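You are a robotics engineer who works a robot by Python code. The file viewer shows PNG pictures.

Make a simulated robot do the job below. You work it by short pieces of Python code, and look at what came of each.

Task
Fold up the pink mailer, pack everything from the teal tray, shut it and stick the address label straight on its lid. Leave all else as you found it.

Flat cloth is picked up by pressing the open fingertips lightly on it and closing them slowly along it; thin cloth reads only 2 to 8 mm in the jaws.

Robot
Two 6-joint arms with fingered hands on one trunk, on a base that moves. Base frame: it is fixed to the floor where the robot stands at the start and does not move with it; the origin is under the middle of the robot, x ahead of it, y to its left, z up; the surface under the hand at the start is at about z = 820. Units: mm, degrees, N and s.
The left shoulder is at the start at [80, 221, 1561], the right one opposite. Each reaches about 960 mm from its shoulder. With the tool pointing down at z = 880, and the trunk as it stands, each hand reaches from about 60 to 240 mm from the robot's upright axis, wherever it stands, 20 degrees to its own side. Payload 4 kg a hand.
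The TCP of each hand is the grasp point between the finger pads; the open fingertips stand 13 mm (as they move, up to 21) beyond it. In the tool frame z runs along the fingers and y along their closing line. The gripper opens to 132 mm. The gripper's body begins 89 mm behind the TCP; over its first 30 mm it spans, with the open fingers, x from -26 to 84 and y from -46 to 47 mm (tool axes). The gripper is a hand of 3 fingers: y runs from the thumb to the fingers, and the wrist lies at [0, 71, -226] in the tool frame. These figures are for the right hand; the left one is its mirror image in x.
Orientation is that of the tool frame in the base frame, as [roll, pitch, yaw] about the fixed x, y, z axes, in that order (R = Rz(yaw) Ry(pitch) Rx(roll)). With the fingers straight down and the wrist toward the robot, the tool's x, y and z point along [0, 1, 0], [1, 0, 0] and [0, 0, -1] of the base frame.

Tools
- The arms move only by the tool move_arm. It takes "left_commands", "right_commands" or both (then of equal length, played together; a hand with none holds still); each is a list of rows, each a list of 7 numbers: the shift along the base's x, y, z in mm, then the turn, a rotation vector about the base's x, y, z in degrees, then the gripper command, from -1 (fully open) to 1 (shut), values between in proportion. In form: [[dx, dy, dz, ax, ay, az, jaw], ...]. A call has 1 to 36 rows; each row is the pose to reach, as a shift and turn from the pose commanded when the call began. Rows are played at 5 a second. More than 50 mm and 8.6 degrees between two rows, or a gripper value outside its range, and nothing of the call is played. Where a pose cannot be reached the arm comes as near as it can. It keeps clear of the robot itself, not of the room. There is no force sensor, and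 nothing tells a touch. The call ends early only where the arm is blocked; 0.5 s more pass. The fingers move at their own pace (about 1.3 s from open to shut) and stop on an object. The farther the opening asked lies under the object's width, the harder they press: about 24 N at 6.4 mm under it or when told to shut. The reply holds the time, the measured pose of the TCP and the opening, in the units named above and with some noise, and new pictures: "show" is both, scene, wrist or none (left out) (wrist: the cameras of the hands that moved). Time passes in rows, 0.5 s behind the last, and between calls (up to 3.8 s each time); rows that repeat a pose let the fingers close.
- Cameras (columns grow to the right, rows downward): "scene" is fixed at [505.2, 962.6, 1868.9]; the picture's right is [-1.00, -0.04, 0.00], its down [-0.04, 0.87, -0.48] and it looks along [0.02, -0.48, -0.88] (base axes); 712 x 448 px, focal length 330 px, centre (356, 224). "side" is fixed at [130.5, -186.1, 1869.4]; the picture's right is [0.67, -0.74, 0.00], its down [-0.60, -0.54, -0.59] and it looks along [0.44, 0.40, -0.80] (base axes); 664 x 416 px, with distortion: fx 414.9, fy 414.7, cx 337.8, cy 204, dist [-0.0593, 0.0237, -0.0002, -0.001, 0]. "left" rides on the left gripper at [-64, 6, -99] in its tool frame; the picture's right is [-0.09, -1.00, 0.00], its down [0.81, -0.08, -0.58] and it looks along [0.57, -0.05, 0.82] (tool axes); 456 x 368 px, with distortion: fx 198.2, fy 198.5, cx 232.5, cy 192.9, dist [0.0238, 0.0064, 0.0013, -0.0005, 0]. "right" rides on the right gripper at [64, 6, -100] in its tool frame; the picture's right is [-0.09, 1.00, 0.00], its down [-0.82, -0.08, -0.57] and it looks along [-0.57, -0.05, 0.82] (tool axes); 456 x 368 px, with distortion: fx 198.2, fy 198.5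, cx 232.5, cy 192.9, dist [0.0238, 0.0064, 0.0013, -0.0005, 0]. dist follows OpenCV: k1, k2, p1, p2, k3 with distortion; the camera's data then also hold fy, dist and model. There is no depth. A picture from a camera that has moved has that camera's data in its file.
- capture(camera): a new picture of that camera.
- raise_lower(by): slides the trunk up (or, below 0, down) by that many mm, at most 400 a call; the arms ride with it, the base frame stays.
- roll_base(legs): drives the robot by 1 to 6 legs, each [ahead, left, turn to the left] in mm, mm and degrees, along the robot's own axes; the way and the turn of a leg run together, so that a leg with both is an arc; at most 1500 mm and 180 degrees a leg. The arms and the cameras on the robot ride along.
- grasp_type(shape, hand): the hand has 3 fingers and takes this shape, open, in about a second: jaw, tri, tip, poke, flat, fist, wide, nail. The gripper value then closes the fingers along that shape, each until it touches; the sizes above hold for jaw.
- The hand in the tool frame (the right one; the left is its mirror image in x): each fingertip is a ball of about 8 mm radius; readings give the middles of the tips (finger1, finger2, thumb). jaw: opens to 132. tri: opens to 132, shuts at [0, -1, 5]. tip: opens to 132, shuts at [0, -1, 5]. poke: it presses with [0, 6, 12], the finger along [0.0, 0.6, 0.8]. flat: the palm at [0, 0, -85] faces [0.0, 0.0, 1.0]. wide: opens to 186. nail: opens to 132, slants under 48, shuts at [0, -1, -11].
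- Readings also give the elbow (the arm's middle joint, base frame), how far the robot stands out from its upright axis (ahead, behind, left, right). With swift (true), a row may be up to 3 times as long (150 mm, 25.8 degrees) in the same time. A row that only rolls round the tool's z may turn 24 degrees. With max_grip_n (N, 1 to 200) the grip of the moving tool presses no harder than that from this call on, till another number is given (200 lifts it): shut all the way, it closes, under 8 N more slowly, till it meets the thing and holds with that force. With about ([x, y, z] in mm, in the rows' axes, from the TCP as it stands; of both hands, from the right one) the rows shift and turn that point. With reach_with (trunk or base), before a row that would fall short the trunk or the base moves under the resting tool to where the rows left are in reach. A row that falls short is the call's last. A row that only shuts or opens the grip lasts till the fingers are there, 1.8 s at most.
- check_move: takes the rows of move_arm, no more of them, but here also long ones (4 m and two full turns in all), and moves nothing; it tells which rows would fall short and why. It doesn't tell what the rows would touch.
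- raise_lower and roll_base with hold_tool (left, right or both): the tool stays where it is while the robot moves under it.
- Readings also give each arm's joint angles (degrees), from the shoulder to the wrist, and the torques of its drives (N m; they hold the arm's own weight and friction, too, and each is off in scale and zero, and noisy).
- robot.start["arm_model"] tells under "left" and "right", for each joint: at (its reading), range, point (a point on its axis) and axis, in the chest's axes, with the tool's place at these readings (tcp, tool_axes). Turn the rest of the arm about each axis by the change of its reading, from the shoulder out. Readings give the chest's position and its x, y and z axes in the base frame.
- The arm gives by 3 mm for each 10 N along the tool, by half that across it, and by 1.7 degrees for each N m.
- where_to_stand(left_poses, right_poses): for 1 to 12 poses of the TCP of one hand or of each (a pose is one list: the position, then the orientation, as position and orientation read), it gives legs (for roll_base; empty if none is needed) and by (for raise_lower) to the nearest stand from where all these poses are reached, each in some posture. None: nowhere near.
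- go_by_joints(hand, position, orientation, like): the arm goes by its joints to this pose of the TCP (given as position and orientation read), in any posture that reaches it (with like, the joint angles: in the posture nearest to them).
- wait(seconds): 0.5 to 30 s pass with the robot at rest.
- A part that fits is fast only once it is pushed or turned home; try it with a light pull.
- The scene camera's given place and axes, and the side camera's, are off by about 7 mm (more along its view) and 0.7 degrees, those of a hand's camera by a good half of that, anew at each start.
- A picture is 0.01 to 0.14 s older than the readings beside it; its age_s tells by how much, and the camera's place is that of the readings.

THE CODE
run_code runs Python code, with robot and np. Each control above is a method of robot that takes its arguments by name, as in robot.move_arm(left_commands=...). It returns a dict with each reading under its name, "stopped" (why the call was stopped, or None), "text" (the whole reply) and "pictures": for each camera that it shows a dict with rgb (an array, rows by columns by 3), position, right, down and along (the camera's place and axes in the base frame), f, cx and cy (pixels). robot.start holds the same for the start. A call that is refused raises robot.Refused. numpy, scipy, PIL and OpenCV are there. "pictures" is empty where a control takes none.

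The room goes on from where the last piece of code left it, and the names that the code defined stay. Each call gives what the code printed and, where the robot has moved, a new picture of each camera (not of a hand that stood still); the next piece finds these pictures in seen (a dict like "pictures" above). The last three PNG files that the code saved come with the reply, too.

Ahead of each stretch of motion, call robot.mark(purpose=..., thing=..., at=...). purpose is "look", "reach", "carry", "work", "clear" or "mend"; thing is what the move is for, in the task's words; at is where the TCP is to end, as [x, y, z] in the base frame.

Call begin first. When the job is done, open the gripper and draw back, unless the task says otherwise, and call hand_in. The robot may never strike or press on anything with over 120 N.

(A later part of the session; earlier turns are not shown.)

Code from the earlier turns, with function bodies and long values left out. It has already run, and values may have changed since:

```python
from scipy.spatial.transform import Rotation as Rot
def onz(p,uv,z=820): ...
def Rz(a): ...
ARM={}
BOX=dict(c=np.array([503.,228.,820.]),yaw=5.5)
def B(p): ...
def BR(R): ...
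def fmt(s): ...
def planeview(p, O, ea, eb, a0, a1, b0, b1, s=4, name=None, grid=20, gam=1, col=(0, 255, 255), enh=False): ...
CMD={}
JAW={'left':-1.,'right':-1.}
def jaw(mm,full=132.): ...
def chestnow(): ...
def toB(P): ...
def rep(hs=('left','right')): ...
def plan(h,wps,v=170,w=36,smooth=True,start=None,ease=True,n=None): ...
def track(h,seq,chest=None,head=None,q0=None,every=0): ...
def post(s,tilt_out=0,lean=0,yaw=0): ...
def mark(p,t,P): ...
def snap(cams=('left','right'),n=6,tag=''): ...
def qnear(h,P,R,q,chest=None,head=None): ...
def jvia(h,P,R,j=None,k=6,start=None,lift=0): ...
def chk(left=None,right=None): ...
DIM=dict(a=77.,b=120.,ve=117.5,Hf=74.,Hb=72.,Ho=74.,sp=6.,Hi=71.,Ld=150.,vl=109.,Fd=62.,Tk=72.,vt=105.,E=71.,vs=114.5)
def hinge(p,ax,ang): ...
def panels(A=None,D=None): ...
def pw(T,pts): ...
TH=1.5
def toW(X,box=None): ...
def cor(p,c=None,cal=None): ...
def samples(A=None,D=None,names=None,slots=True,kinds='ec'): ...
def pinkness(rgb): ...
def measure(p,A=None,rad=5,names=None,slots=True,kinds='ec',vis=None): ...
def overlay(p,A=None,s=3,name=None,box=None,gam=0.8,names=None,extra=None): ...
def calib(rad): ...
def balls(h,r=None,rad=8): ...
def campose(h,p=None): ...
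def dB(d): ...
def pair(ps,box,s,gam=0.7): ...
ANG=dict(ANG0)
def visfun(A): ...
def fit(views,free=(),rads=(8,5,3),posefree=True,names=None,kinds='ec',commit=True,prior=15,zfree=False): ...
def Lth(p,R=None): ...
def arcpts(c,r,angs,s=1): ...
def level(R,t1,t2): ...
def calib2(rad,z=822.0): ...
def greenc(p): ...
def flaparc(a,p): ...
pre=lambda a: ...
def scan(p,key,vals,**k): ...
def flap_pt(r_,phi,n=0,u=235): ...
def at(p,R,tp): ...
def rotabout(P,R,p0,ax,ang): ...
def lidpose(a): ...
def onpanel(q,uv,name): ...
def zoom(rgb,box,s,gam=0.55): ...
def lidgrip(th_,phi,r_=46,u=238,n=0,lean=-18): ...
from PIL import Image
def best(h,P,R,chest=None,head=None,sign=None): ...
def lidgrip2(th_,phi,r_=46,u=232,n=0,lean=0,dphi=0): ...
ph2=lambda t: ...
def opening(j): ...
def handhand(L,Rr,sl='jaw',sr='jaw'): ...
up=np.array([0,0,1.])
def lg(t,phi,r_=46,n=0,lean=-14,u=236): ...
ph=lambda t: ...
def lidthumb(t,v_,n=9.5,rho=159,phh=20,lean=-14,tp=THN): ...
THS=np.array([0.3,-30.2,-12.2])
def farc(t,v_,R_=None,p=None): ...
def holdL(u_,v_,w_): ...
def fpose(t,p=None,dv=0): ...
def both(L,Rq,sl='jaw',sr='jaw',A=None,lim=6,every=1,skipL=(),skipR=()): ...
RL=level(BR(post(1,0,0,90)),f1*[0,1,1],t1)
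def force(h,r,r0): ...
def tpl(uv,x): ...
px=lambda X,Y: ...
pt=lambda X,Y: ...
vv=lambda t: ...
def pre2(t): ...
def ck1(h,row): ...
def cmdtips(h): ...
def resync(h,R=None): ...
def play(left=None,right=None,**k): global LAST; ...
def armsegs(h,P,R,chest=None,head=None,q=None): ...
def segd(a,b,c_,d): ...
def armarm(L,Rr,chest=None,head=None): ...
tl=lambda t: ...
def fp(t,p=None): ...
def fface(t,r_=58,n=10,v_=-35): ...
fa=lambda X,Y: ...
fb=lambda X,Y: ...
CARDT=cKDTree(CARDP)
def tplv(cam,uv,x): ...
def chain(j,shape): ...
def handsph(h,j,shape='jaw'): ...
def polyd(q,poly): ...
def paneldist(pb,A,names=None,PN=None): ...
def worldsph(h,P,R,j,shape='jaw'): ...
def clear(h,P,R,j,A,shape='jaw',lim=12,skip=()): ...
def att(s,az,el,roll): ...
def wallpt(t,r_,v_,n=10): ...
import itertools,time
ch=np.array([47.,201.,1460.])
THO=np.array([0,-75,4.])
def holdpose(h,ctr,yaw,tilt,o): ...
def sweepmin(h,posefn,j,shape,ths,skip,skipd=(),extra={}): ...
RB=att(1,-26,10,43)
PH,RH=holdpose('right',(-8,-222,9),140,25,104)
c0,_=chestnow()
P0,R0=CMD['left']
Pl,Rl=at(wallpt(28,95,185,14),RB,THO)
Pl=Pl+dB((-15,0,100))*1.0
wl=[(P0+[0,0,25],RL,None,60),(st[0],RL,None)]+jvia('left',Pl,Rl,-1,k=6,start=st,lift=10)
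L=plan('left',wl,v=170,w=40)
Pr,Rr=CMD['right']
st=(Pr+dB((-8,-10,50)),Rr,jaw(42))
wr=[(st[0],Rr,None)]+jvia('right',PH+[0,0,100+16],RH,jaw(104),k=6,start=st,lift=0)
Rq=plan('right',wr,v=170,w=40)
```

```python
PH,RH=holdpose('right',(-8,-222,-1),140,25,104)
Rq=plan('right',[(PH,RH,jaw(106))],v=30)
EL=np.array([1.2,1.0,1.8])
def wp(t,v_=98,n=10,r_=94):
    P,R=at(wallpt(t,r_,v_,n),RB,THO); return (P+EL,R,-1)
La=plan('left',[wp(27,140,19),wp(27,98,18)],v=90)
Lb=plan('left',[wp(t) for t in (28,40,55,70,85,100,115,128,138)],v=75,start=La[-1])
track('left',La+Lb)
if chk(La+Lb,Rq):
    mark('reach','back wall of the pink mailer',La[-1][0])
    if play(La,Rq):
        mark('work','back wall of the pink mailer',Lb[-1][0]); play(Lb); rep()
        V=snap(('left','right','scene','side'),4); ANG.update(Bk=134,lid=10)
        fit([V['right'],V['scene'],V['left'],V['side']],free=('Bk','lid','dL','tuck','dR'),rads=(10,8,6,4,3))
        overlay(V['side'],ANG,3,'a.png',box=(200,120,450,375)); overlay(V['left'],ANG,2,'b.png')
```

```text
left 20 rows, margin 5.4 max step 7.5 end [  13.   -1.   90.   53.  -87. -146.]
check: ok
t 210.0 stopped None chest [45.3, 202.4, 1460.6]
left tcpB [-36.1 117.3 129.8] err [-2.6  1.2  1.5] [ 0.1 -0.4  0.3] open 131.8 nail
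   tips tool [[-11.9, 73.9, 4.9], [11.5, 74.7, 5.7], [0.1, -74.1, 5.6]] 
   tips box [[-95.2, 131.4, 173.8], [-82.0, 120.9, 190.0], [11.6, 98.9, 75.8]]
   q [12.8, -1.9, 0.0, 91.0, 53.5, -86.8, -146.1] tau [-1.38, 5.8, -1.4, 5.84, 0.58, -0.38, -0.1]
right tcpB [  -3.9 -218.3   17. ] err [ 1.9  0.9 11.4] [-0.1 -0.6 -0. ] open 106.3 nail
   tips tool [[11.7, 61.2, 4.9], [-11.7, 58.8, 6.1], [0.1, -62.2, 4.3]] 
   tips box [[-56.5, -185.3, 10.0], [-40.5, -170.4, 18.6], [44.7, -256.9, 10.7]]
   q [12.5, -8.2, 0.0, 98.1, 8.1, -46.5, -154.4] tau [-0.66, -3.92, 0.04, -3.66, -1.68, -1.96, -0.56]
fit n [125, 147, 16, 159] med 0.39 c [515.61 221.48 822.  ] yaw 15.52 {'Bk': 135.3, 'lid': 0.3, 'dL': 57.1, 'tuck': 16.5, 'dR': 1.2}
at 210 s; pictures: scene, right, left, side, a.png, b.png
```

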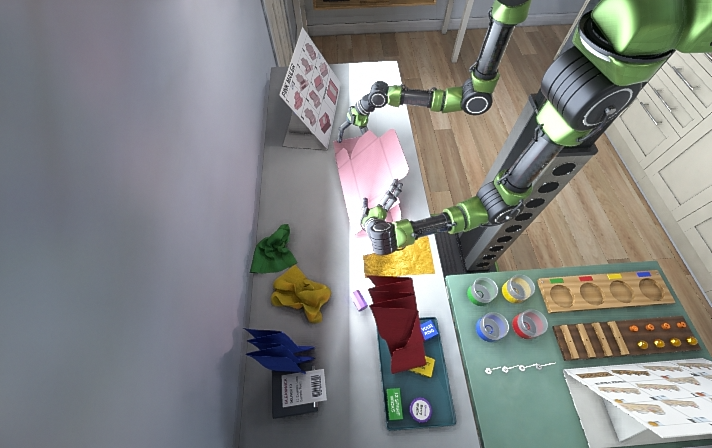

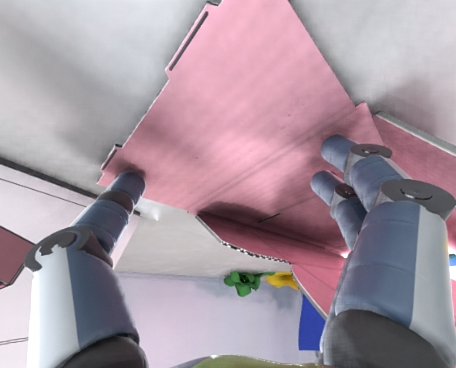

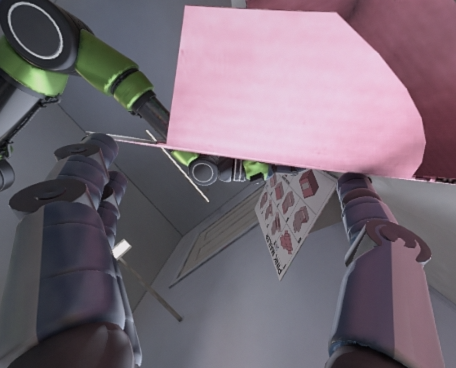

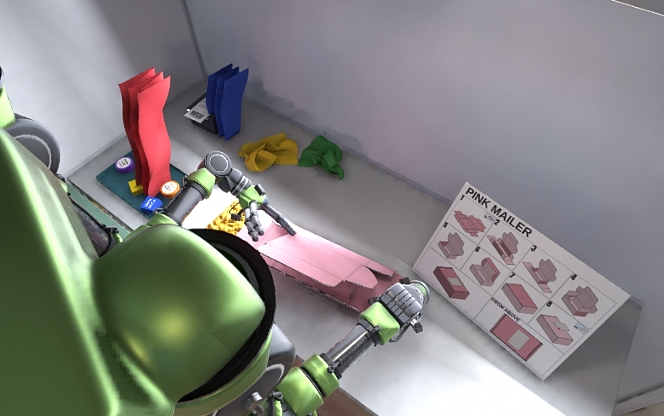

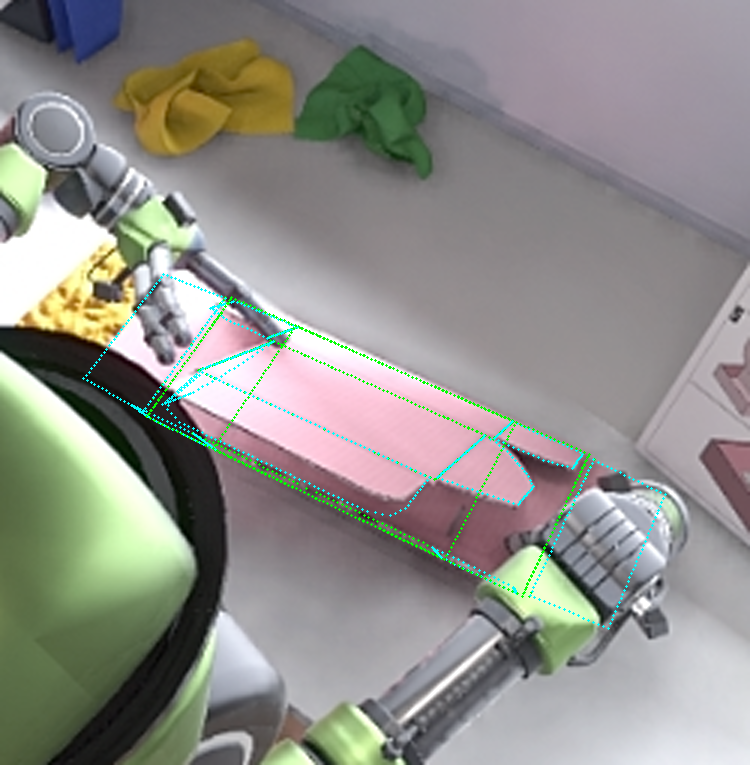

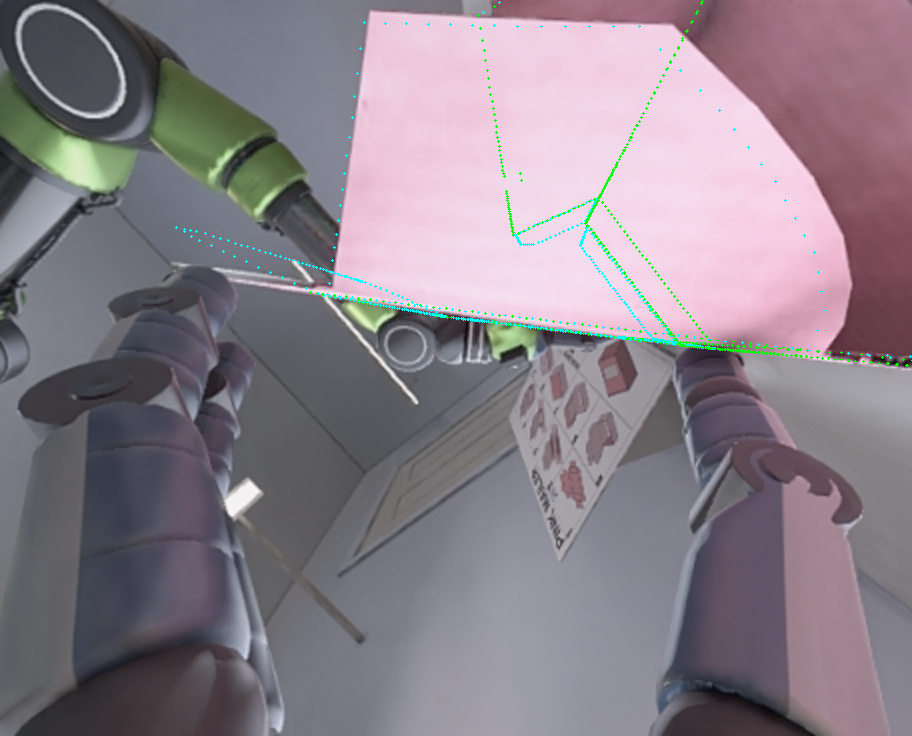

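```python
ANG.update(Bk=134,lid=2,tuck=2,dL=50,dR=1)
fit([V['right'],V['scene'],V['left'],V['side']],free=('Bk','lid','dL','tuck','dR'),rads=(10,8,6,4,3))
print(ANG)
Lb=plan('left',[wp(143)],v=40)+plan('left',[wp(t) for t in (128,115,100,85,70,58,50)],v=75,start=wp(143))
if chk(Lb):
    mark('work','back wall of the pink mailer',Lb[-1][0]); play(Lb); rep(('left',))
    V=snap(('left','right','scene','side'),4); ANG.update(Bk=62,lid=0,tuck=0,dL=50,dR=1)
    fit([V['right'],V['scene'],V['left'],V['side']],free=('Bk','lid','dL','tuck','dR','F'),rads=(10,8,6,4,3))
    overlay(V['side'],ANG,3,'a.png',box=(200,120,450,375)); overlay(V['left'],ANG,2,'b.png')
```

```text
fit n [124, 149, 19, 143] med 0.33 c [515.53 221.89 822.  ] yaw 15.60 {'Bk': 135.2, 'lid': 0.7, 'dL': 56.6, 'tuck': 0.9, 'dR': 0.6}
{'F': 72.69204481496557, 'Bk': 135.22901785601456, 'lid': 0.6756325117274137, 'tuck': 0.9316439403520931, 'eFL': 0.0, 'eFR': 0.0, 'eBL': 1.1175597730260283, 'eBR': 1.169309011862857, 'dL': 56.634464631471594, 'dR': 0.5946033075808965, 'oL': 0.0, 'oR': 0.0, 'sL': 0.0, 'sR': 0.0, 'iL': 0.0, 'iR': 0.0}
check: ok
t 214.0 stopped None chest [44.9, 202.6, 1459.9]
left tcpB [ 97.4 115.6 124.5] err [-0.4 -0.5  0.9] [-0.1 -0.1  0.3] open 131.8 nail
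   tips tool [[-11.9, 73.9, 4.9], [11.5, 74.7, 5.7], [0.0, -75.3, 3.7]] 
   tips box [[38.6, 129.8, 168.8], [51.9, 119.3, 185.0], [146.3, 98.5, 69.7]]
   q [12.0, 18.2, 0.0, 64.6, 54.0, -81.5, -149.6] tau [-1.65, 14.78, -1.37, 6.57, 0.92, 0.0, -0.06]
fit n [219, 367, 210, 412] med 0.24 c [517.2  221.98 822.  ] yaw 14.56 {'Bk': 59.3, 'lid': 0.7, 'dL': 50.0, 'tuck': 0.0, 'dR': -1.5, 'F': 71.8}
at 214 s; pictures: scene, left, side, a.png, b.png
```

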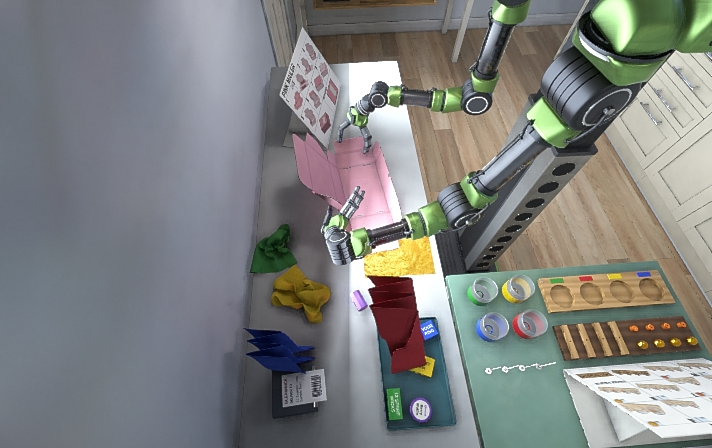

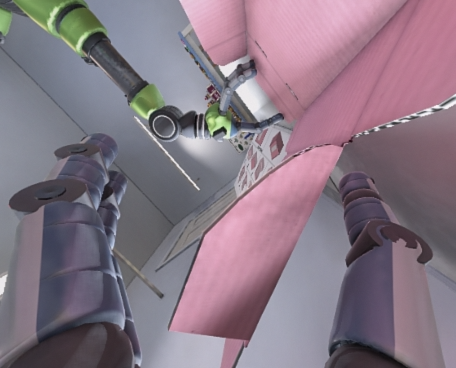

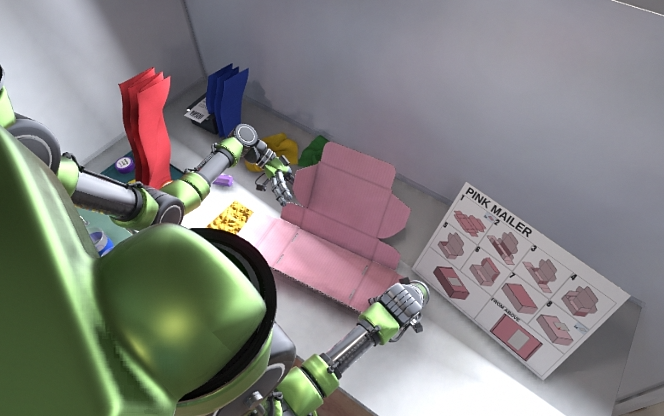

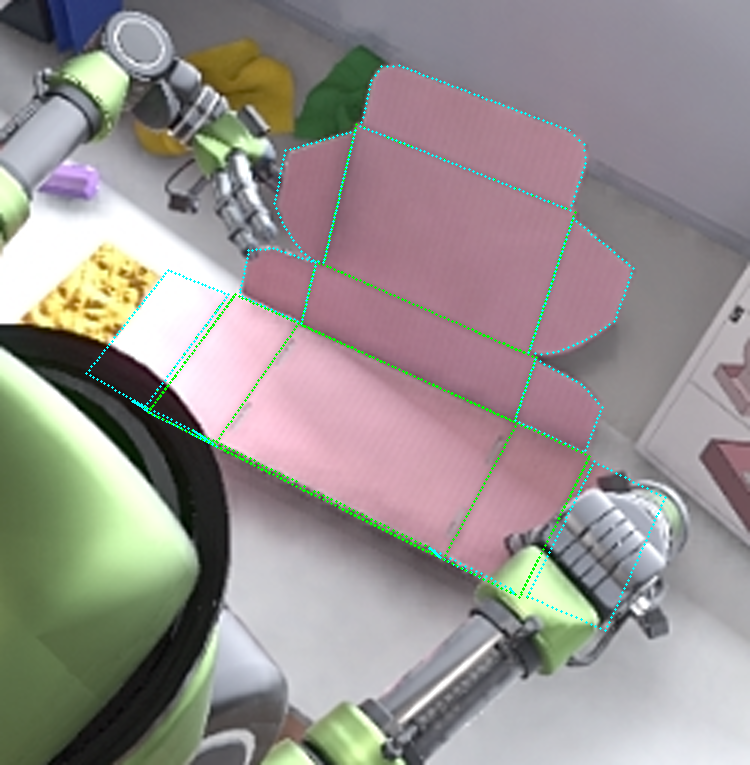

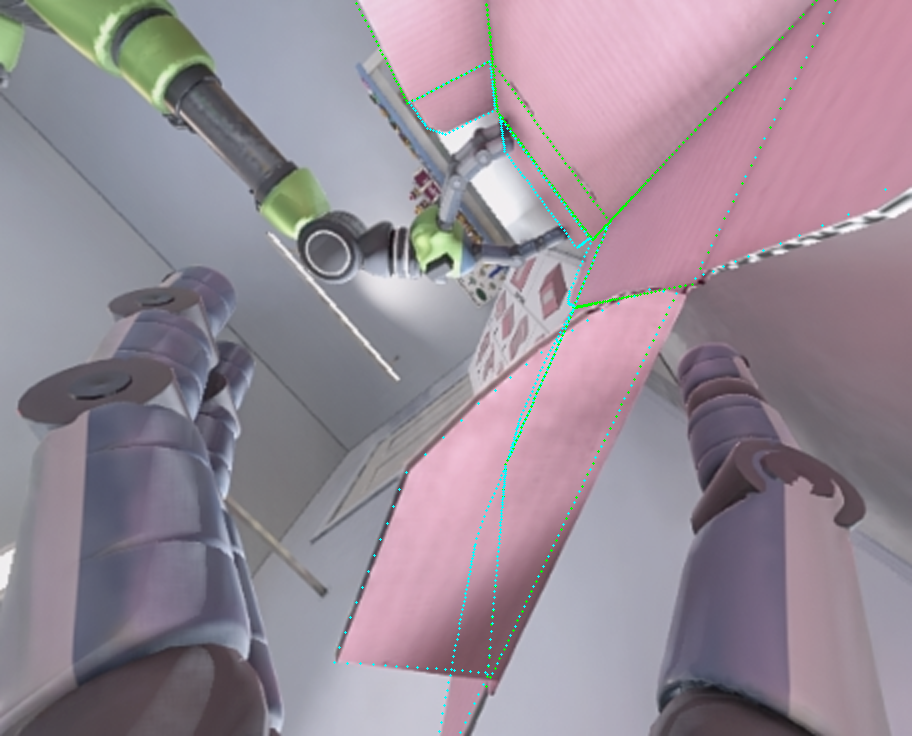

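```python
def earpt(name,e,s_,r_,n=10,A=None):
    sg=1 if name[1]=='B' else -1; s=1 if name[2]=='L' else -1
    T=panels({**(A or ANG),name:e})[name][0]; return pw(T,[[sg*(DIM['a']+r_),s*(DIM['ve']+s_),-n]])[0]+[0,0,TH]
def search(h,AT,RM,steps,shape,j,chest,contact='thtip',soft=(),names=None,minm=6,q_start=None,R_start=None,R_end=None,wmin=100,marg=3,other=None):
    S=handsph(h,j,shape); X=np.array([s[1] for s in S]); rr=np.array([s[2] for s in S]); nm=np.array([s[0] for s in S]); k=list(nm).index(contact)
    near=np.isin(nm,[contact,contact[:2]+'2']); XB=np.einsum('aij,nj->ani',RM,X); lay=[]; ROT=Rot.from_matrix(RM)
    for pt,A,touch in steps:
        off=pt-XB[:,k]; pb=XB+off[:,None]; D=paneldist(pb.reshape(-1,3),A,names); ok=(pb[...,2]-rr).min(1)>3
        ok&=(CARDT.query(pb.reshape(-1,3)@Rz(BOX['yaw']).T+BOX['c'])[0].reshape(len(RM),-1)-rr).min(1)>20
        for n,x in D.items():
            d=x.reshape(len(RM),-1)-rr
            if n in touch: ok&=(d[:,near].min(1)>-1.5)&(d[:,~near].min(1)>marg-1)
            else: ok&=d.min(1)>(-2 if n in soft else marg)
        L_=[]
        for a in np.where(ok)[0]:
            P=B(off[a]); R=BR(RM[a])
            if (P+R@ARM[h]['wr'])[2]<822+wmin: continue
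            m,q=best(h,P,R,chest,None,sign=-1)
            if m>minm: L_.append((a,m,q))
        lay.append(L_)
    if min(map(len,lay))==0: return None,[len(l) for l in lay]
    dist=lambda I,J:np.degrees(np.arccos(np.clip((np.einsum('aij,bij->ab',RM[I],RM[J])-1)/2,-1,1)))
    d1=lambda I,R:np.degrees(np.arccos(np.clip((np.einsum('aij,ij->a',RM[I],R)-1)/2,-1,1)))
    cost=np.zeros(len(lay[0])) if R_start is None else d1([x[0] for x in lay[0]],R_start)*0.7; back=[]
    for l0,l1 in zip(lay,lay[1:]):
        Q0=np.array([x[2] for x in l0]); Q1=np.array([x[2] for x in l1]); dq=np.abs(Q0[:,None]-Q1[None]).max(-1); dd=dist([x[0] for x in l0],[x[0] for x in l1])
        Cc=cost[:,None]+dd*0.5+dd**2/30+np.where(dq>45,1e4,0)+np.array([max(0,15-x[1]) for x in l1])[None]
        back.append(Cc.argmin(0)); cost=Cc.min(0)
    if R_end is not None: cost=cost+d1([x[0] for x in lay[-1]],R_end)*0.7
    path=[cost.argmin()]
    for b_ in back[::-1]: path.append(b_[path[-1]])
    return round(cost.min()),[(AT[l[i][0]],round(l[i][1])) for l,i in zip(lay,path[::-1])]
ANG.update(eBL=0,eBR=0,dR=0,lid=0)
AT=[(az,el,ro) for az in (-60,-40,-20,0,20,40,60) for el in (15,30,45,60,75) for ro in range(-90,91,15)]; RM=np.array([att(1,*a) for a in AT])
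ch,_=chestnow(); t0=time.time(); ES=(0,25,50,75,100,120,138)
for shape,j in (('nail',jaw(42)),('jaw',-1)):
    for s_,r_ in ((58,25),(55,42)):
        st=[(earpt('eBL',e,s_,r_),{**ANG,'eBL':e},('eBL',)) for e in ES]
        print('B',shape,s_,r_,search('left',AT,RM,st,shape,j,ch,soft=('dL',),names=('Bk','lid','eBL','dL','F','eFL'),R_start=RB))
        st=[(earpt('eFL',e,s_,r_),{**ANG,'eBL':70,'eFL':e},('eFL',)) for e in ES]
        print('F',shape,s_,r_,search('left',AT,RM,st,shape,j,ch,soft=('dL',),names=('Bk','lid','eBL','dL','F','eFL'),R_end=post(1,22,0,90)))
print(time.time()-t0)
```

```text
B nail 58 25 (23, [((0, 30, 45), 38), ((0, 30, 45), 39), ((0, 30, 45), 42), ((0, 30, 45), 47), ((0, 30, 45), 49), ((0, 30, 45), 50), ((0, 30, 45), 53)])
F nail 58 25 (30, [((20, 45, -15), 18), ((20, 45, -15), 16), ((20, 45, -15), 15), ((20, 45, -15), 14), ((20, 45, -15), 15), ((20, 45, -15), 15), ((20, 45, -15), 16)])
B nail 55 42 (18, [((0, 15, 45), 28), ((0, 15, 45), 30), ((0, 15, 45), 33), ((0, 15, 45), 36), ((0, 15, 45), 40), ((0, 15, 45), 42), ((0, 15, 45), 44)])
F nail 55 42 (16, [((0, 45, 0), 22), ((0, 45, 0), 20), ((0, 45, 0), 18), ((0, 45, 0), 17), ((0, 45, 0), 17), ((0, 45, 0), 18), ((0, 45, 0), 18)])
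B jaw 58 25 (5, [((-20, 15, 45), 14), ((-20, 15, 45), 17), ((-20, 15, 45), 19), ((-20, 15, 45), 22), ((-20, 15, 45), 25), ((-20, 15, 45), 27), ((-20, 15, 45), 28)])
F jaw 58 25 (28, [((20, 30, 15), 26), ((20, 30, 15), 27), ((20, 30, 15), 28), ((20, 30, 15), 29), ((20, 30, 15), 30), ((20, 30, 15), 31), ((20, 30, 15), 31)])
B jaw 55 42 (5, [((-20, 15, 45), 16), ((-20, 15, 45), 19), ((-20, 15, 45), 21), ((-20, 15, 45), 24), ((-20, 15, 45), 27), ((-20, 15, 45), 29), ((-20, 15, 45), 29)])
F jaw 55 42 (18, [((20, 45, 15), 22), ((20, 45, 15), 24), ((20, 45, 15), 22), ((20, 45, 15), 21), ((20, 45, 15), 20), ((20, 45, 15), 20), ((20, 45, 15), 20)])
10.405154943466187
at 214 s; pictures: none, as the robot has not moved
```

```python
RE=att(1,0,30,45)
def ep(name,e,R,n=10,s_=57,r_=28,off=None):
    P,Rw=at(earpt(name,e,s_,r_,n),R,THS); return (P+(EL if off is None else off),Rw,jaw(42))
Rm=att(1,-15,20,44)
La=plan('left',[(*at((148,160,62),Rm,THO),jaw(120)),(*at((135,195,38),RE,(0,-50,0)),jaw(70)),ep('eBL',0,RE,20)],v=130)
Lb=plan('left',[ep('eBL',e,RE) for e in (0,20,40,60,80,100,118,134)],v=95,start=La[-1])
both(La,None,'nail','jaw',lim=8,skipR=('table','iR','oR','sR')); track('left',La+Lb)
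for e in (0,45,90,134): print(e,clear('left',*ep('eBL',e,RE),{**ANG,'eBL':e},'nail',8))
if chk(La+Lb):
    mark('reach','back left ear of the pink mailer',La[-1][0])
    if play(La):
        mark('work','back left ear of the pink mailer',Lb[-1][0]); play(Lb); rep(('left',))
        V=snap(('left','right','scene','side'),4); ANG.update(eBL=130)
        fit([V['right'],V['scene'],V['left'],V['side']],free=('Bk','lid','eBL'),rads=(10,8,6,4,3))
        overlay(V['left'],ANG,2,'b.png')
```

```text
hand-hand min (328, 'f22', 'f2tip') row 7 of 8
  left 7 th1/table:6 th2/table:7
left 17 rows, margin 23.5 max step 7.2 end [  -3.   -6.   95.   23.  -57. -115.]
0 thtip/eBL:-0 th2/eBL:2
45 thtip/eBL:1 th2/eBL:5
90 thtip/eBL:1 th2/eBL:5
134 thtip/eBL:1 th2/eBL:2
check: ok
t 218.6 stopped None chest [44.0, 203.0, 1460.2]
left tcpB [28.2 62.9 63.4] err [-1.4 -1.3 -0.7] [-0.1 -0.1  0.3] open 40.7 nail
   tips tool [[-12.5, 28.7, -11.1], [12.2, 28.5, -10.5], [0.2, -29.1, -12.4]] 
   tips box [[-1.0, 66.7, 78.8], [16.7, 57.6, 93.6], [48.9, 84.0, 51.9]]
   q [-3.5, -6.9, 0.0, 96.1, 23.0, -56.6, -114.8] tau [-1.65, 6.38, -1.56, 7.62, 0.45, 0.51, -0.04]
fit n [218, 359, 252, 368] med 0.26 c [517.87 222.16 822.  ] yaw 14.35 {'Bk': 58.8, 'lid': 0.3, 'eBL': 136.8}
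at 219 s; pictures: scene, left, side, b.png
```

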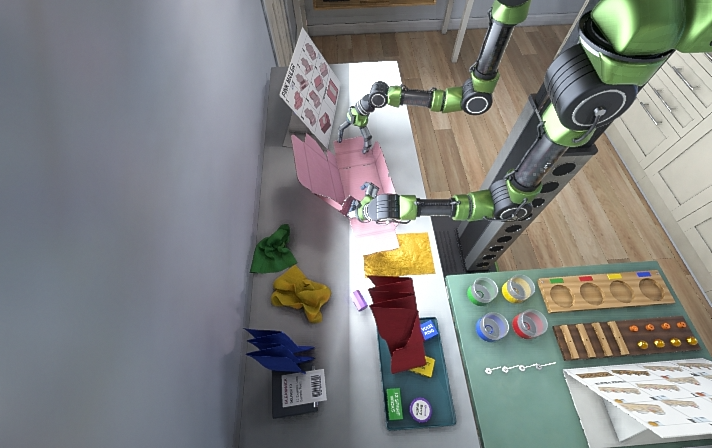

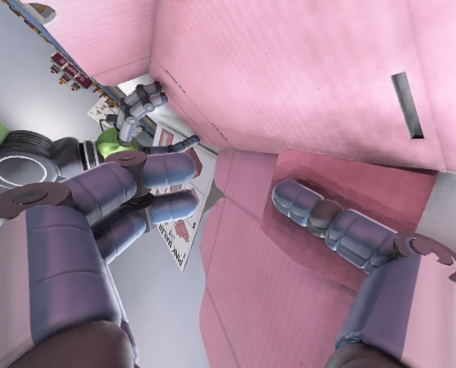

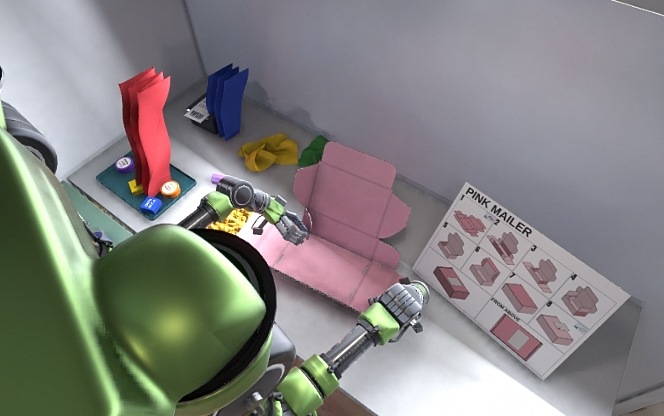

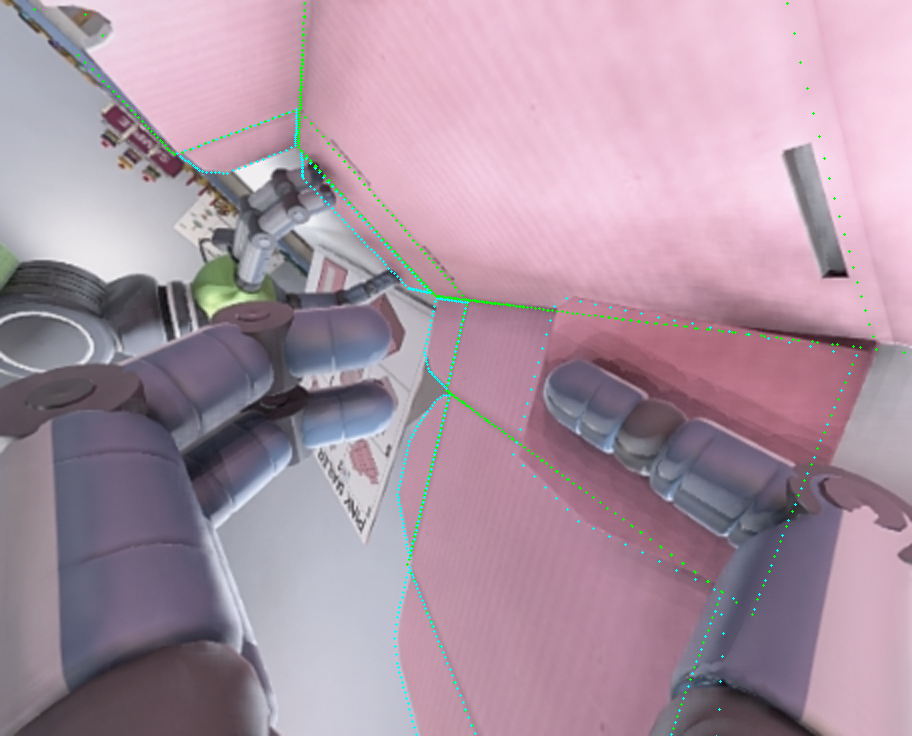

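```python
RE2=att(1,14,30,45)
print(clear('left',*ep('eBL',148,RE2),{**ANG,'eBL':148},'nail',8))
Lb=plan('left',[ep('eBL',148,RE2)],v=40)
if chk(Lb):
    mark('work','back left ear of the pink mailer',Lb[-1][0]); play(Lb); rep(('left',))
    V=snap(('left','right','scene','side'),4); ANG.update(eBL=146)
    fit([V['right'],V['scene'],V['left'],V['side']],free=('Bk','lid','eBL'),rads=(10,8,6,4,3))
    overlay(V['left'],ANG,2,'b.png')
```

```text
thtip/eBL:1 th2/eBL:2
check: ok
t 219.8 stopped None chest [43.9, 202.9, 1460.2]
left tcpB [41.7 48.3 57.8] err [-2.1 -0.7 -1.7] [-0.2 -0.2  0.1] open 41.3 nail
   tips tool [[-12.5, 28.7, -11.1], [12.2, 28.5, -10.5], [-0.4, -30.0, -11.7]] 
   tips box [[12.4, 45.1, 73.2], [31.7, 40.5, 88.0], [57.0, 73.6, 45.0]]
   q [-9.9, -9.0, 0.0, 97.2, 9.2, -49.9, -91.1] tau [-1.87, 5.66, -1.29, 7.47, 0.19, 0.66, -0.03]
fit n [222, 350, 234, 367] med 0.25 c [517.04 222.4  822.  ] yaw 14.42 {'Bk': 53.3, 'lid': 0.6, 'eBL': 149.7}
at 220 s; pictures: scene, left, side, b.png
```

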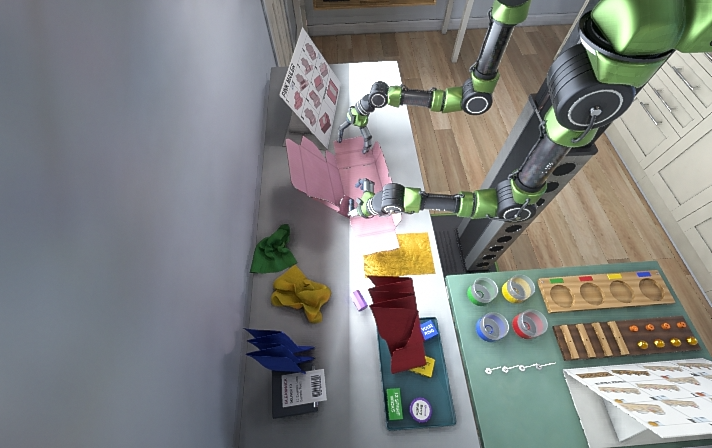

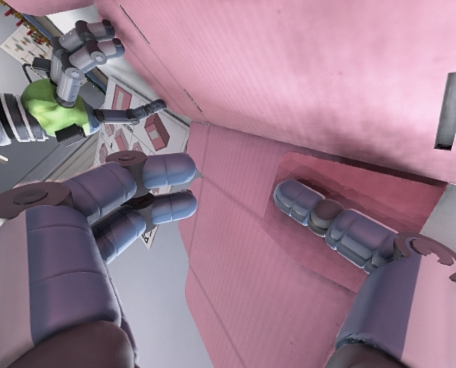

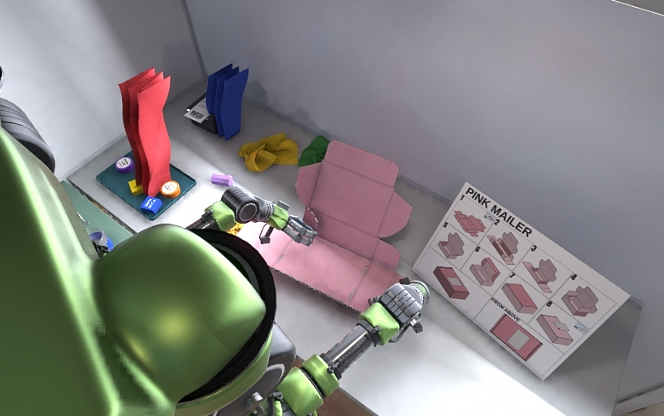

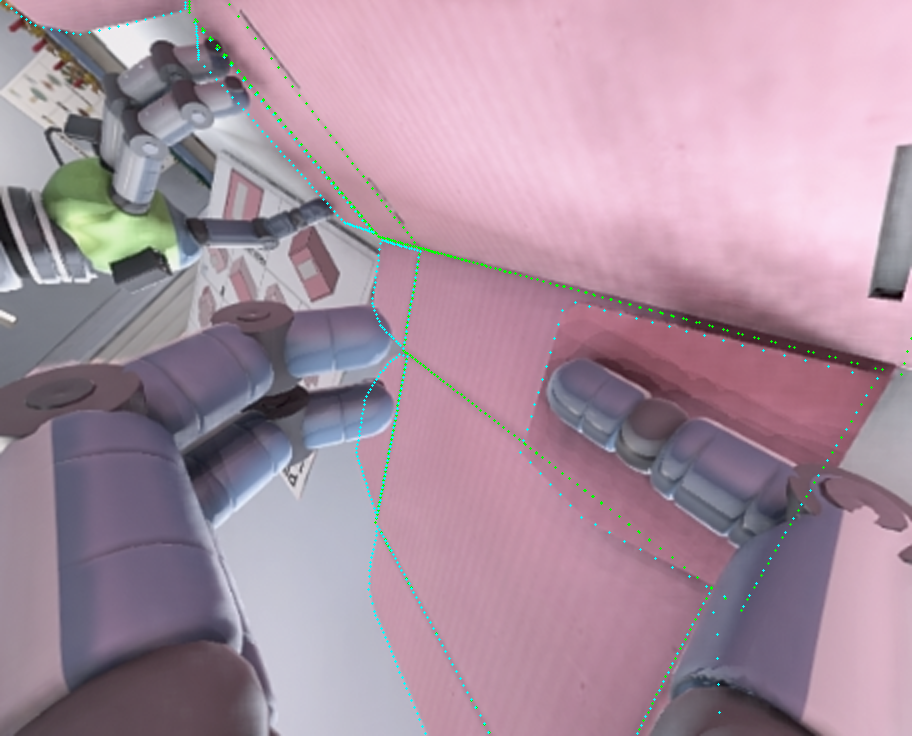

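```python
ANG.update(Bk=58.5,eBL=73)
RE3=att(1,20,45,-15)
La=plan('left',[ep('eBL',125,att(1,8,30,45)),ep('eBL',98,RE),ep('eBL',70,att(1,3,33,38),16),(*at((-20,205,45),att(1,12,40,10),THS),None),(*at((-92,212,30),RE3,THS),None),ep('eFL',0,RE3,20)],v=150,w=40)
RE4=att(1,10,45,-15)
Lb=plan('left',[ep('eFL',e,RE3) for e in (0,20,40,60,80,100,118,132,146)],v=95,start=La[-1])
both(La[5:],None,'nail','jaw',lim=8,skipR=('table','iR','oR','sR')); track('left',La+Lb)
for e in (0,45,90,120,146): print(e,clear('left',*ep('eFL',e,RE3),{**ANG,'eFL':e},'nail',8),'|',clear('left',*ep('eFL',e,att(1,-10,45,-30)),{**ANG,'eFL':e},'nail',8),round(best('left',*ep('eFL',e,att(1,-10,45,-30))[:2],sign=-1)[0]))
```

```text
hand-hand min (297, 'f12', 'f2tip') row 8 of 9
  left 7 thtip/eFL:3 th2/eFL:7
  left 8 f1tip/eFL:4 f12/eFL:7
left 24 rows, margin 13.5 max step 15.6 end [-16.  -7. 103.  11. -99. -33.]
0 thtip/eFL:-2 th2/eFL:0 | thtip/eFL:-2 th2/eFL:-2 th1/eFL:7 f1tip/eFL:7 4
45 thtip/eFL:-1 th2/eFL:4 | thtip/eFL:-1 th2/eFL:3 2
90 thtip/eFL:1 th2/eFL:5 | thtip/eFL:1 th2/eFL:5 2
120 thtip/eFL:1 th2/eFL:4 | thtip/eFL:2 th2/eFL:5 3
146 thtip/eFL:2 th2/eFL:2 th1/eFL:3 th1/F:8 | thtip/eFL:2 th2/eFL:4 4
at 220 s; pictures: none, as the robot has not moved
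```

```python
Lb=plan('left',[ep('eFL',e,RE3) for e in (0,20,40,60,80,100,118,132,143)],v=95,start=La[-1])
if chk(La+Lb):
    mark('reach','front left ear of the pink mailer',La[-1][0])
    if play(La):
        mark('work','front left ear of the pink mailer',Lb[-1][0]); play(Lb); rep(('left',))
        V=snap(('left','right','scene','side'),4); ANG.update(eFL=141)
        fit([V['right'],V['scene'],V['left'],V['side']],free=('Bk','F','eBL','eFL'),rads=(10,8,6,4,3))
        overlay(V['scene'],ANG,5,'a.png',box=(290,110,450,290),gam=1.0)
```

```text
check: ok
t 226.3 stopped None chest [44.0, 203.0, 1460.2]
left tcpB [-27.4  52.8  54.6] err [-0.6 -0.6 -0.6] [0.1 0.  0.1] open 41.0 nail
   tips tool [[-12.5, 28.7, -11.1], [12.2, 28.5, -10.5], [-0.3, -29.4, -11.6]] 
   tips box [[-26.9, 37.9, 84.3], [-6.0, 50.1, 79.2], [-44.5, 76.6, 42.8]]
   q [-16.4, -7.5, 0.0, 103.8, 10.9, -98.9, -32.2] tau [-1.77, 5.95, -1.46, 6.86, 0.52, 0.19, -0.27]
fit n [222, 352, 221, 384] med 0.29 c [517.77 221.86 822.  ] yaw 14.27 {'Bk': 53.4, 'F': 68.7, 'eBL': 74.6, 'eFL': 145.4}
at 226 s; pictures: scene, left, side, a.png
```

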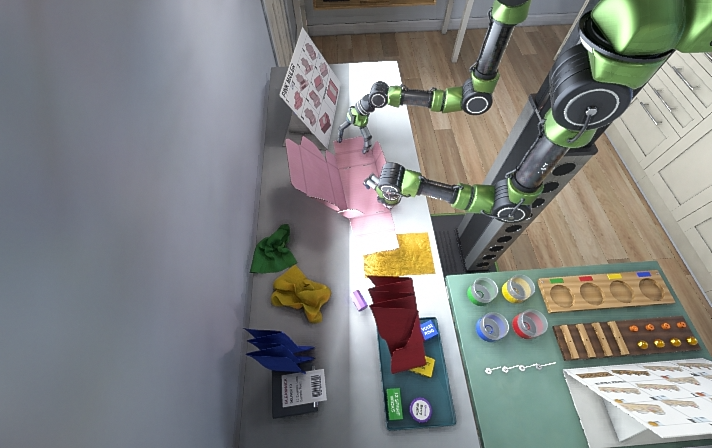

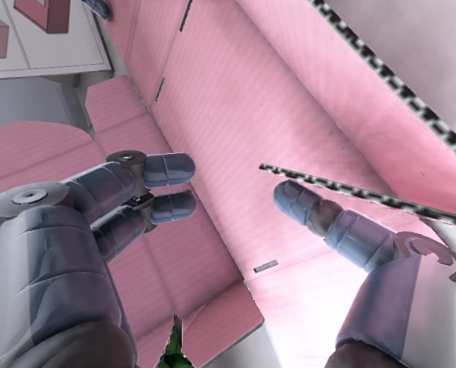

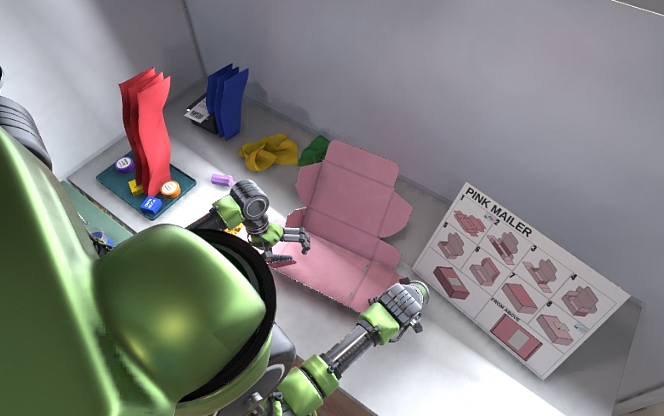

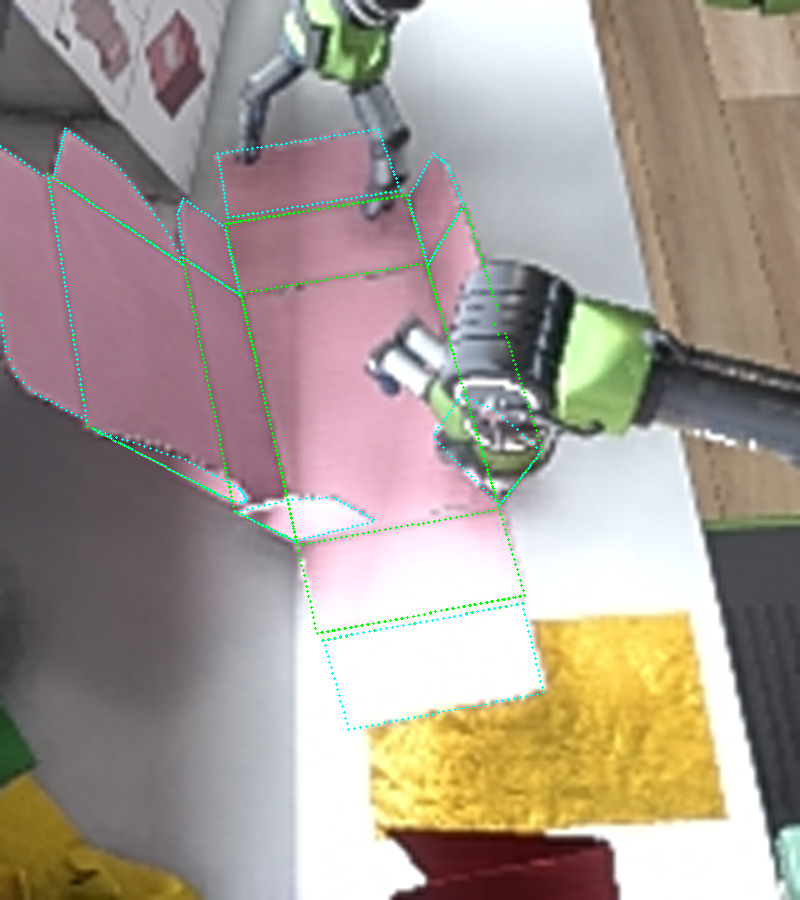

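```python
ANG.update(Bk=53.4,F=71,eBL=74.6,eFL=74)
def iedge(t): a=np.radians(t); return np.array([194.5+6*np.cos(a/2)+71.7*np.cos(a),6*np.sin(a/2)+71.7*np.sin(a)])
def sarc(t,p,u_,s=1):
    e=iedge(t); a=np.radians(t); return np.array([u_,s*(e[0]+3.5-p*np.cos(a)),10.5+e[1]-p*np.sin(a)])
c0,_=chestnow()
for z in (1460,1520,1570):
    ch=np.r_[c0[:2],z]; print(z)
    print('  scoop',[(round(m),*np.round(q[[3,4,5,6]])) for m,q in (best('left',*at(sarc(t,0,63),post(1,22,0,90),THS),ch,sign=-1) for t in (0,60,110))])
    print('  roll ',[(round(m),*np.round(q[[3,4,5,6]])) for m,q in (best('left',*at(p_,post(1,tau,0,90),tp),ch,sign=-1) for p_,tau,tp in (((0,230,11),70,THO),((0,132,45),70,THO),((0,132,40),38,(0,-41,4)),((0,132,35),0,(0,-25,4)),((0,132,30),0,(0,-12,4))))])
    print('  hold ',[(round(m),*np.round(q[[3,4,5,6]])) for m,q in (best('right',*holdpose('right',ct,yw,tl_,o),ch,sign=-1) for ct,yw,tl_,o in (((45,-130,9),90,0,132),((30,-130,9),110,10,132),((10,-70,9),150,25,110)))])
Image.fromarray(planeview(V['scene'],*( (380,600,420,620) ),z=822) if False else zoom(V['scene']['rgb'],(345,225,445,285),10,1.3)).save('a.png')
pc=cor(V['scene']); print([toB(x).round() for x in onz(pc,[(345+X/10,225+Y/10) for X,Y in ((190,310),(195,500))],822)])
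```

```text
1460
  scoop [(21, 86.0, -18.0, -94.0, -85.0), (9, 96.0, -19.0, -106.0, -84.0), (7, 94.0, -18.0, -108.0, -76.0)]
  roll  [(18, 92.0, 29.0, -97.0, -102.0), (20, 100.0, 30.0, -95.0, -86.0), (14, 101.0, -2.0, -101.0, -72.0), (-1, 84.0, -35.0, -116.0, -63.0), (0, 85.0, -35.0, -115.0, -64.0)]
  hold  [(21, 74.0, -39.0, -94.0, -82.0), (39, 88.0, -37.0, -76.0, -94.0), (36, 97.0, -5.0, -46.0, -136.0)]
1520
  scoop [(31, 74.0, -18.0, -84.0, -82.0), (19, 86.0, -18.0, -96.0, -81.0), (16, 84.0, -17.0, -99.0, -73.0)]
  roll  [(27, 80.0, 29.0, -88.0, -107.0), (29, 89.0, 30.0, -86.0, -91.0), (24, 91.0, -2.0, -91.0, -72.0), (7, 73.0, -33.0, -108.0, -57.0), (8, 73.0, -33.0, -107.0, -57.0)]
  hold  [(29, 60.0, -39.0, -86.0, -75.0), (47, 76.0, -39.0, -68.0, -88.0), (37, 85.0, -6.0, -36.0, -135.0)]
1570
  scoop [(40, 61.0, -19.0, -75.0, -79.0), (27, 76.0, -18.0, -88.0, -78.0), (24, 74.0, -17.0, -91.0, -71.0)]
  roll  [(35, 67.0, 29.0, -80.0, -112.0), (37, 78.0, 30.0, -78.0, -96.0), (32, 81.0, -2.0, -83.0, -71.0), (16, 60.0, -32.0, -99.0, -51.0), (17, 61.0, -32.0, -98.0, -52.0)]
  hold  [(30, 43.0, -41.0, -77.0, -67.0), (51, 64.0, -42.0, -60.0, -81.0), (39, 73.0, -7.0, -27.0, -133.0)]
[array([ 54., 277.,   0.]), array([ 67., 345.,   0.])]
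at 226 s; pictures: a.png
```

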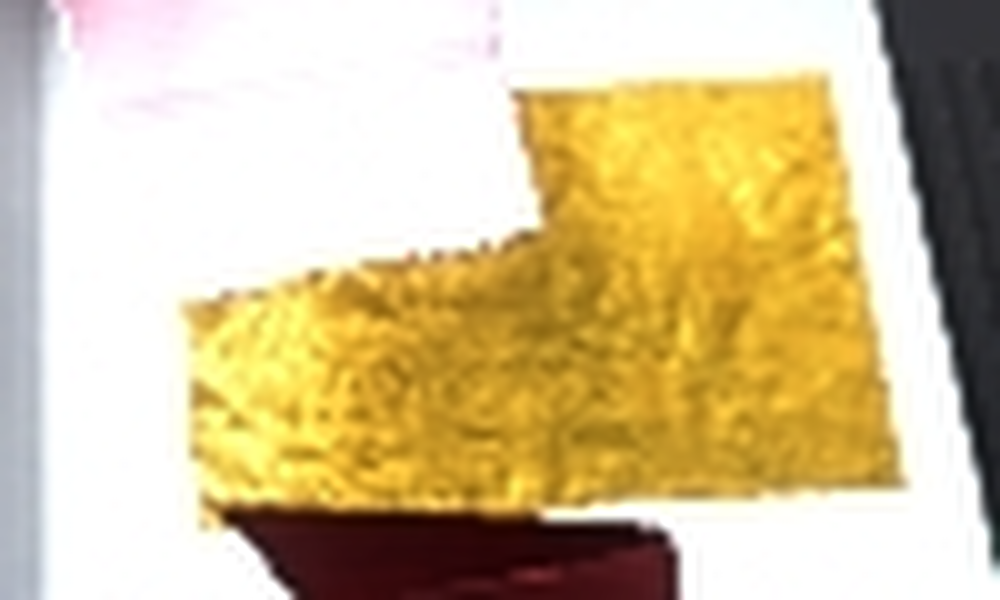

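```python
La=plan('left',[ep('eFL',122,RE3),ep('eFL',98,RE3),ep('eFL',72,RE3,16),(*at((-30,175,45),att(1,12,55,-10),THS),None)],v=130)
Pr,Rr=CMD['right']; Rq=[CMD['right']+(JAW['right'],)]*(len(La)-2)+plan('right',[(Pr+[0,0,18],None,None)],n=2)
mark('clear','front left ear of the pink mailer',La[-1][0])
if chk(La,Rq) and play(La,Rq):
    LAST=robot.raise_lower(by=80)
    for h in CMD: CMD[h]=(CMD[h][0]+80*up,CMD[h][1])
    RSL=post(1,22,0,90)
    Ph,Rh=holdpose('right',(42,-128,16),90,0,132)
    Rq=plan('right',[(Ph+[0,0,40]+dB((-15,-15,0)),Rot.from_rotvec(0.85*Rot.from_matrix(Rh@Rr.T).as_rotvec()).as_matrix()@Rr,-1),(Ph,Rh,-1)],v=150,w=40)
    Ps,Rs=at((63,284,19),RSL,THS)
    La=plan('left',[(Ps+dB((-12,-10,35)),Rs,None),(Ps,Rs,None)],v=150,w=40)
    both(La,Rq,'nail','jaw',lim=8)
    if chk(La,Rq):
        mark('reach','left inner wall of the pink mailer',Ps); play(La,Rq); rep(); HOV=LAST
        V=snap(('left','right','scene','side'),6)
        fit([V['right'],V['scene'],V['left'],V['side']],free=('Bk','F','eBL','eFL'),rads=(8,6,4,3))
        overlay(V['left'],ANG,2,'a.png',extra=B((63,272,0)))
```

```text
check: ok
hand-hand min (233, 'wrist', 'wrist') row 8 of 9
  right 8 f1tip/base:6 f2tip/base:6 thtip/iR:6 thtip/sR:7
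check: ok
t 232.8 stopped None chest [49.4, 201.0, 1541.0]
left tcpB [ 64.3 250.8  17.3] err [ 1.6 -0.6 -1.7] [ 0.3 -0.1  0. ] open 41.6 nail
   tips tool [[-12.5, 28.7, -11.1], [12.2, 28.5, -10.5], [-0.3, -29.4, -11.6]] 
   tips box [[51.8, 228.3, 38.2], [76.5, 228.2, 37.6], [64.0, 282.4, 17.2]]
   q [4.0, 6.8, 0.0, 73.2, -18.4, -81.6, -82.4] tau [-1.85, 10.1, -1.36, 6.72, -0.22, 0.03, -0.1]
right tcpB [  42.4 -125.4   19.7] err [ 0.4  2.1 -0.8] [-0.1 -0.   0. ] open 130.6 nail
   tips tool [[12.7, 73.8, 4.1], [-12.2, 74.3, 5.2], [-0.4, -75.2, 4.1]] 
   tips box [[29.7, -51.6, 16.0], [54.6, -51.1, 14.9], [42.9, -200.6, 15.2]]
   q [-18.3, 16.4, 0.0, 59.0, -39.2, -84.9, -73.2] tau [-0.21, 14.63, 0.11, 6.7, -0.61, -0.16, 0.0]
fit n [87, 341, 27, 343] med 0.21 c [517.48 222.03 822.  ] yaw 14.42 {'Bk': 53.1, 'F': 68.8, 'eBL': 75.6, 'eFL': 72.8}
at 233 s; pictures: scene, right, left, side, a.png
```

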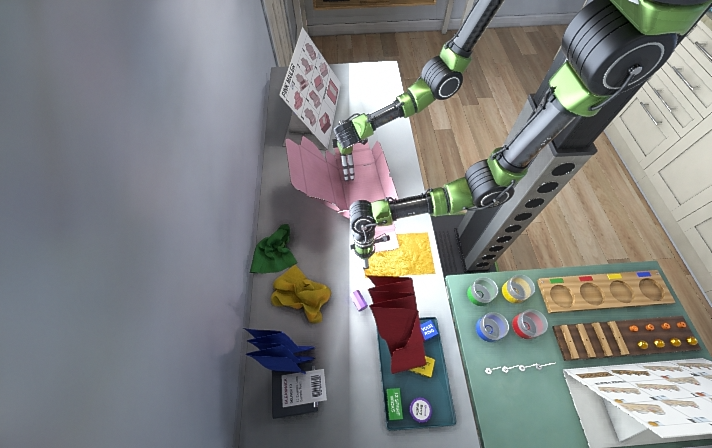

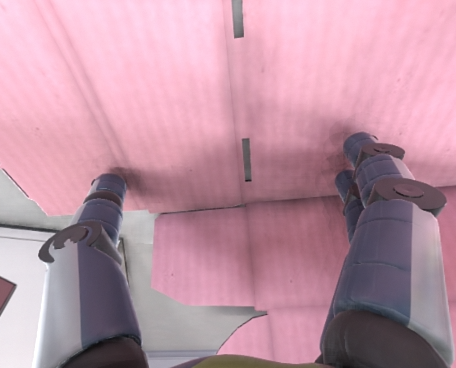

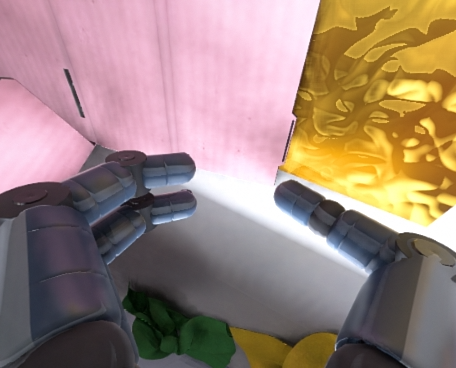

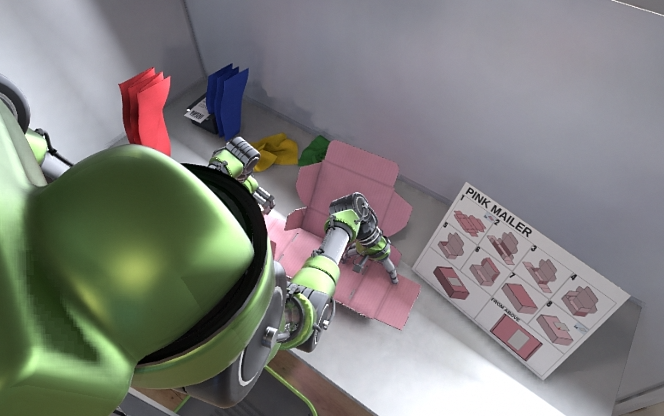

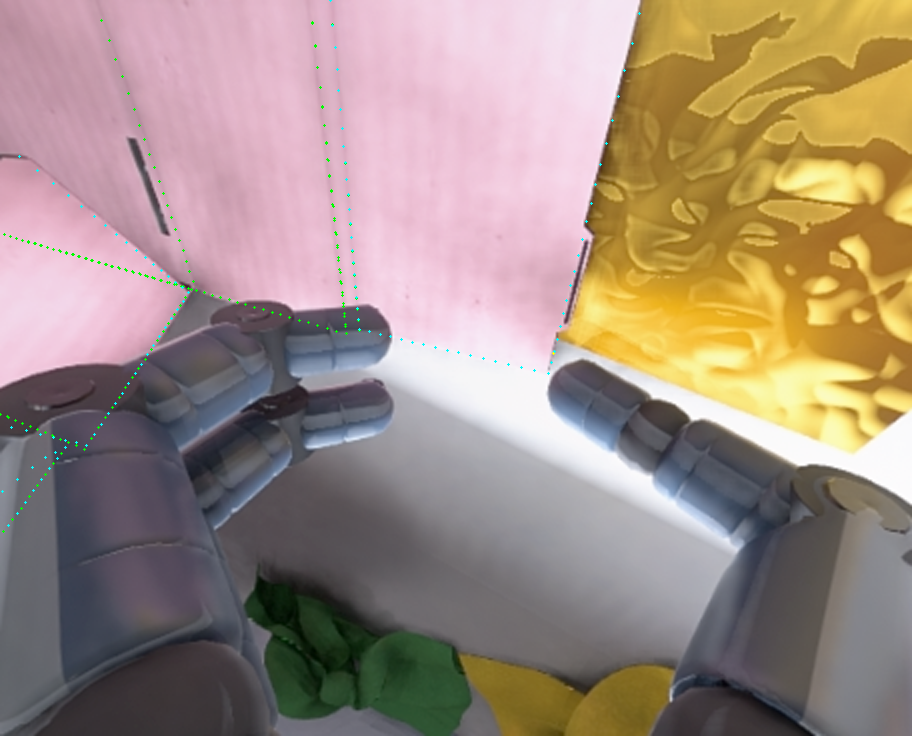

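```python
pc=cor(V['left']); im=zoom(V['left']['rgb'],(240,90,340,210),9,1.4); Image.fromarray(im).save('a.png')
for nm,uv,z in (('corner',(275.5,186),823.5),('tab a',(293,113),823.5),('tab b',(282,163),823.5),('foil a',(279,168),822.3),('foil b',(428,226),822.3),('edge',(305,65),823.5)):
    print(nm,toB(onz(pc,uv,z)[0]).round(1))
```

```text
corner [ 69.1 273.2   1.5]
tab a [ 24.4 272.6   1.5]
tab b [ 52.5 273.6   1.5]
foil a [ 56.8 272.5   0.3]
foil b [ 68.7 354.6   0.3]
edge [  3.9 272.5   1.5]
at 233 s; pictures: a.png
```

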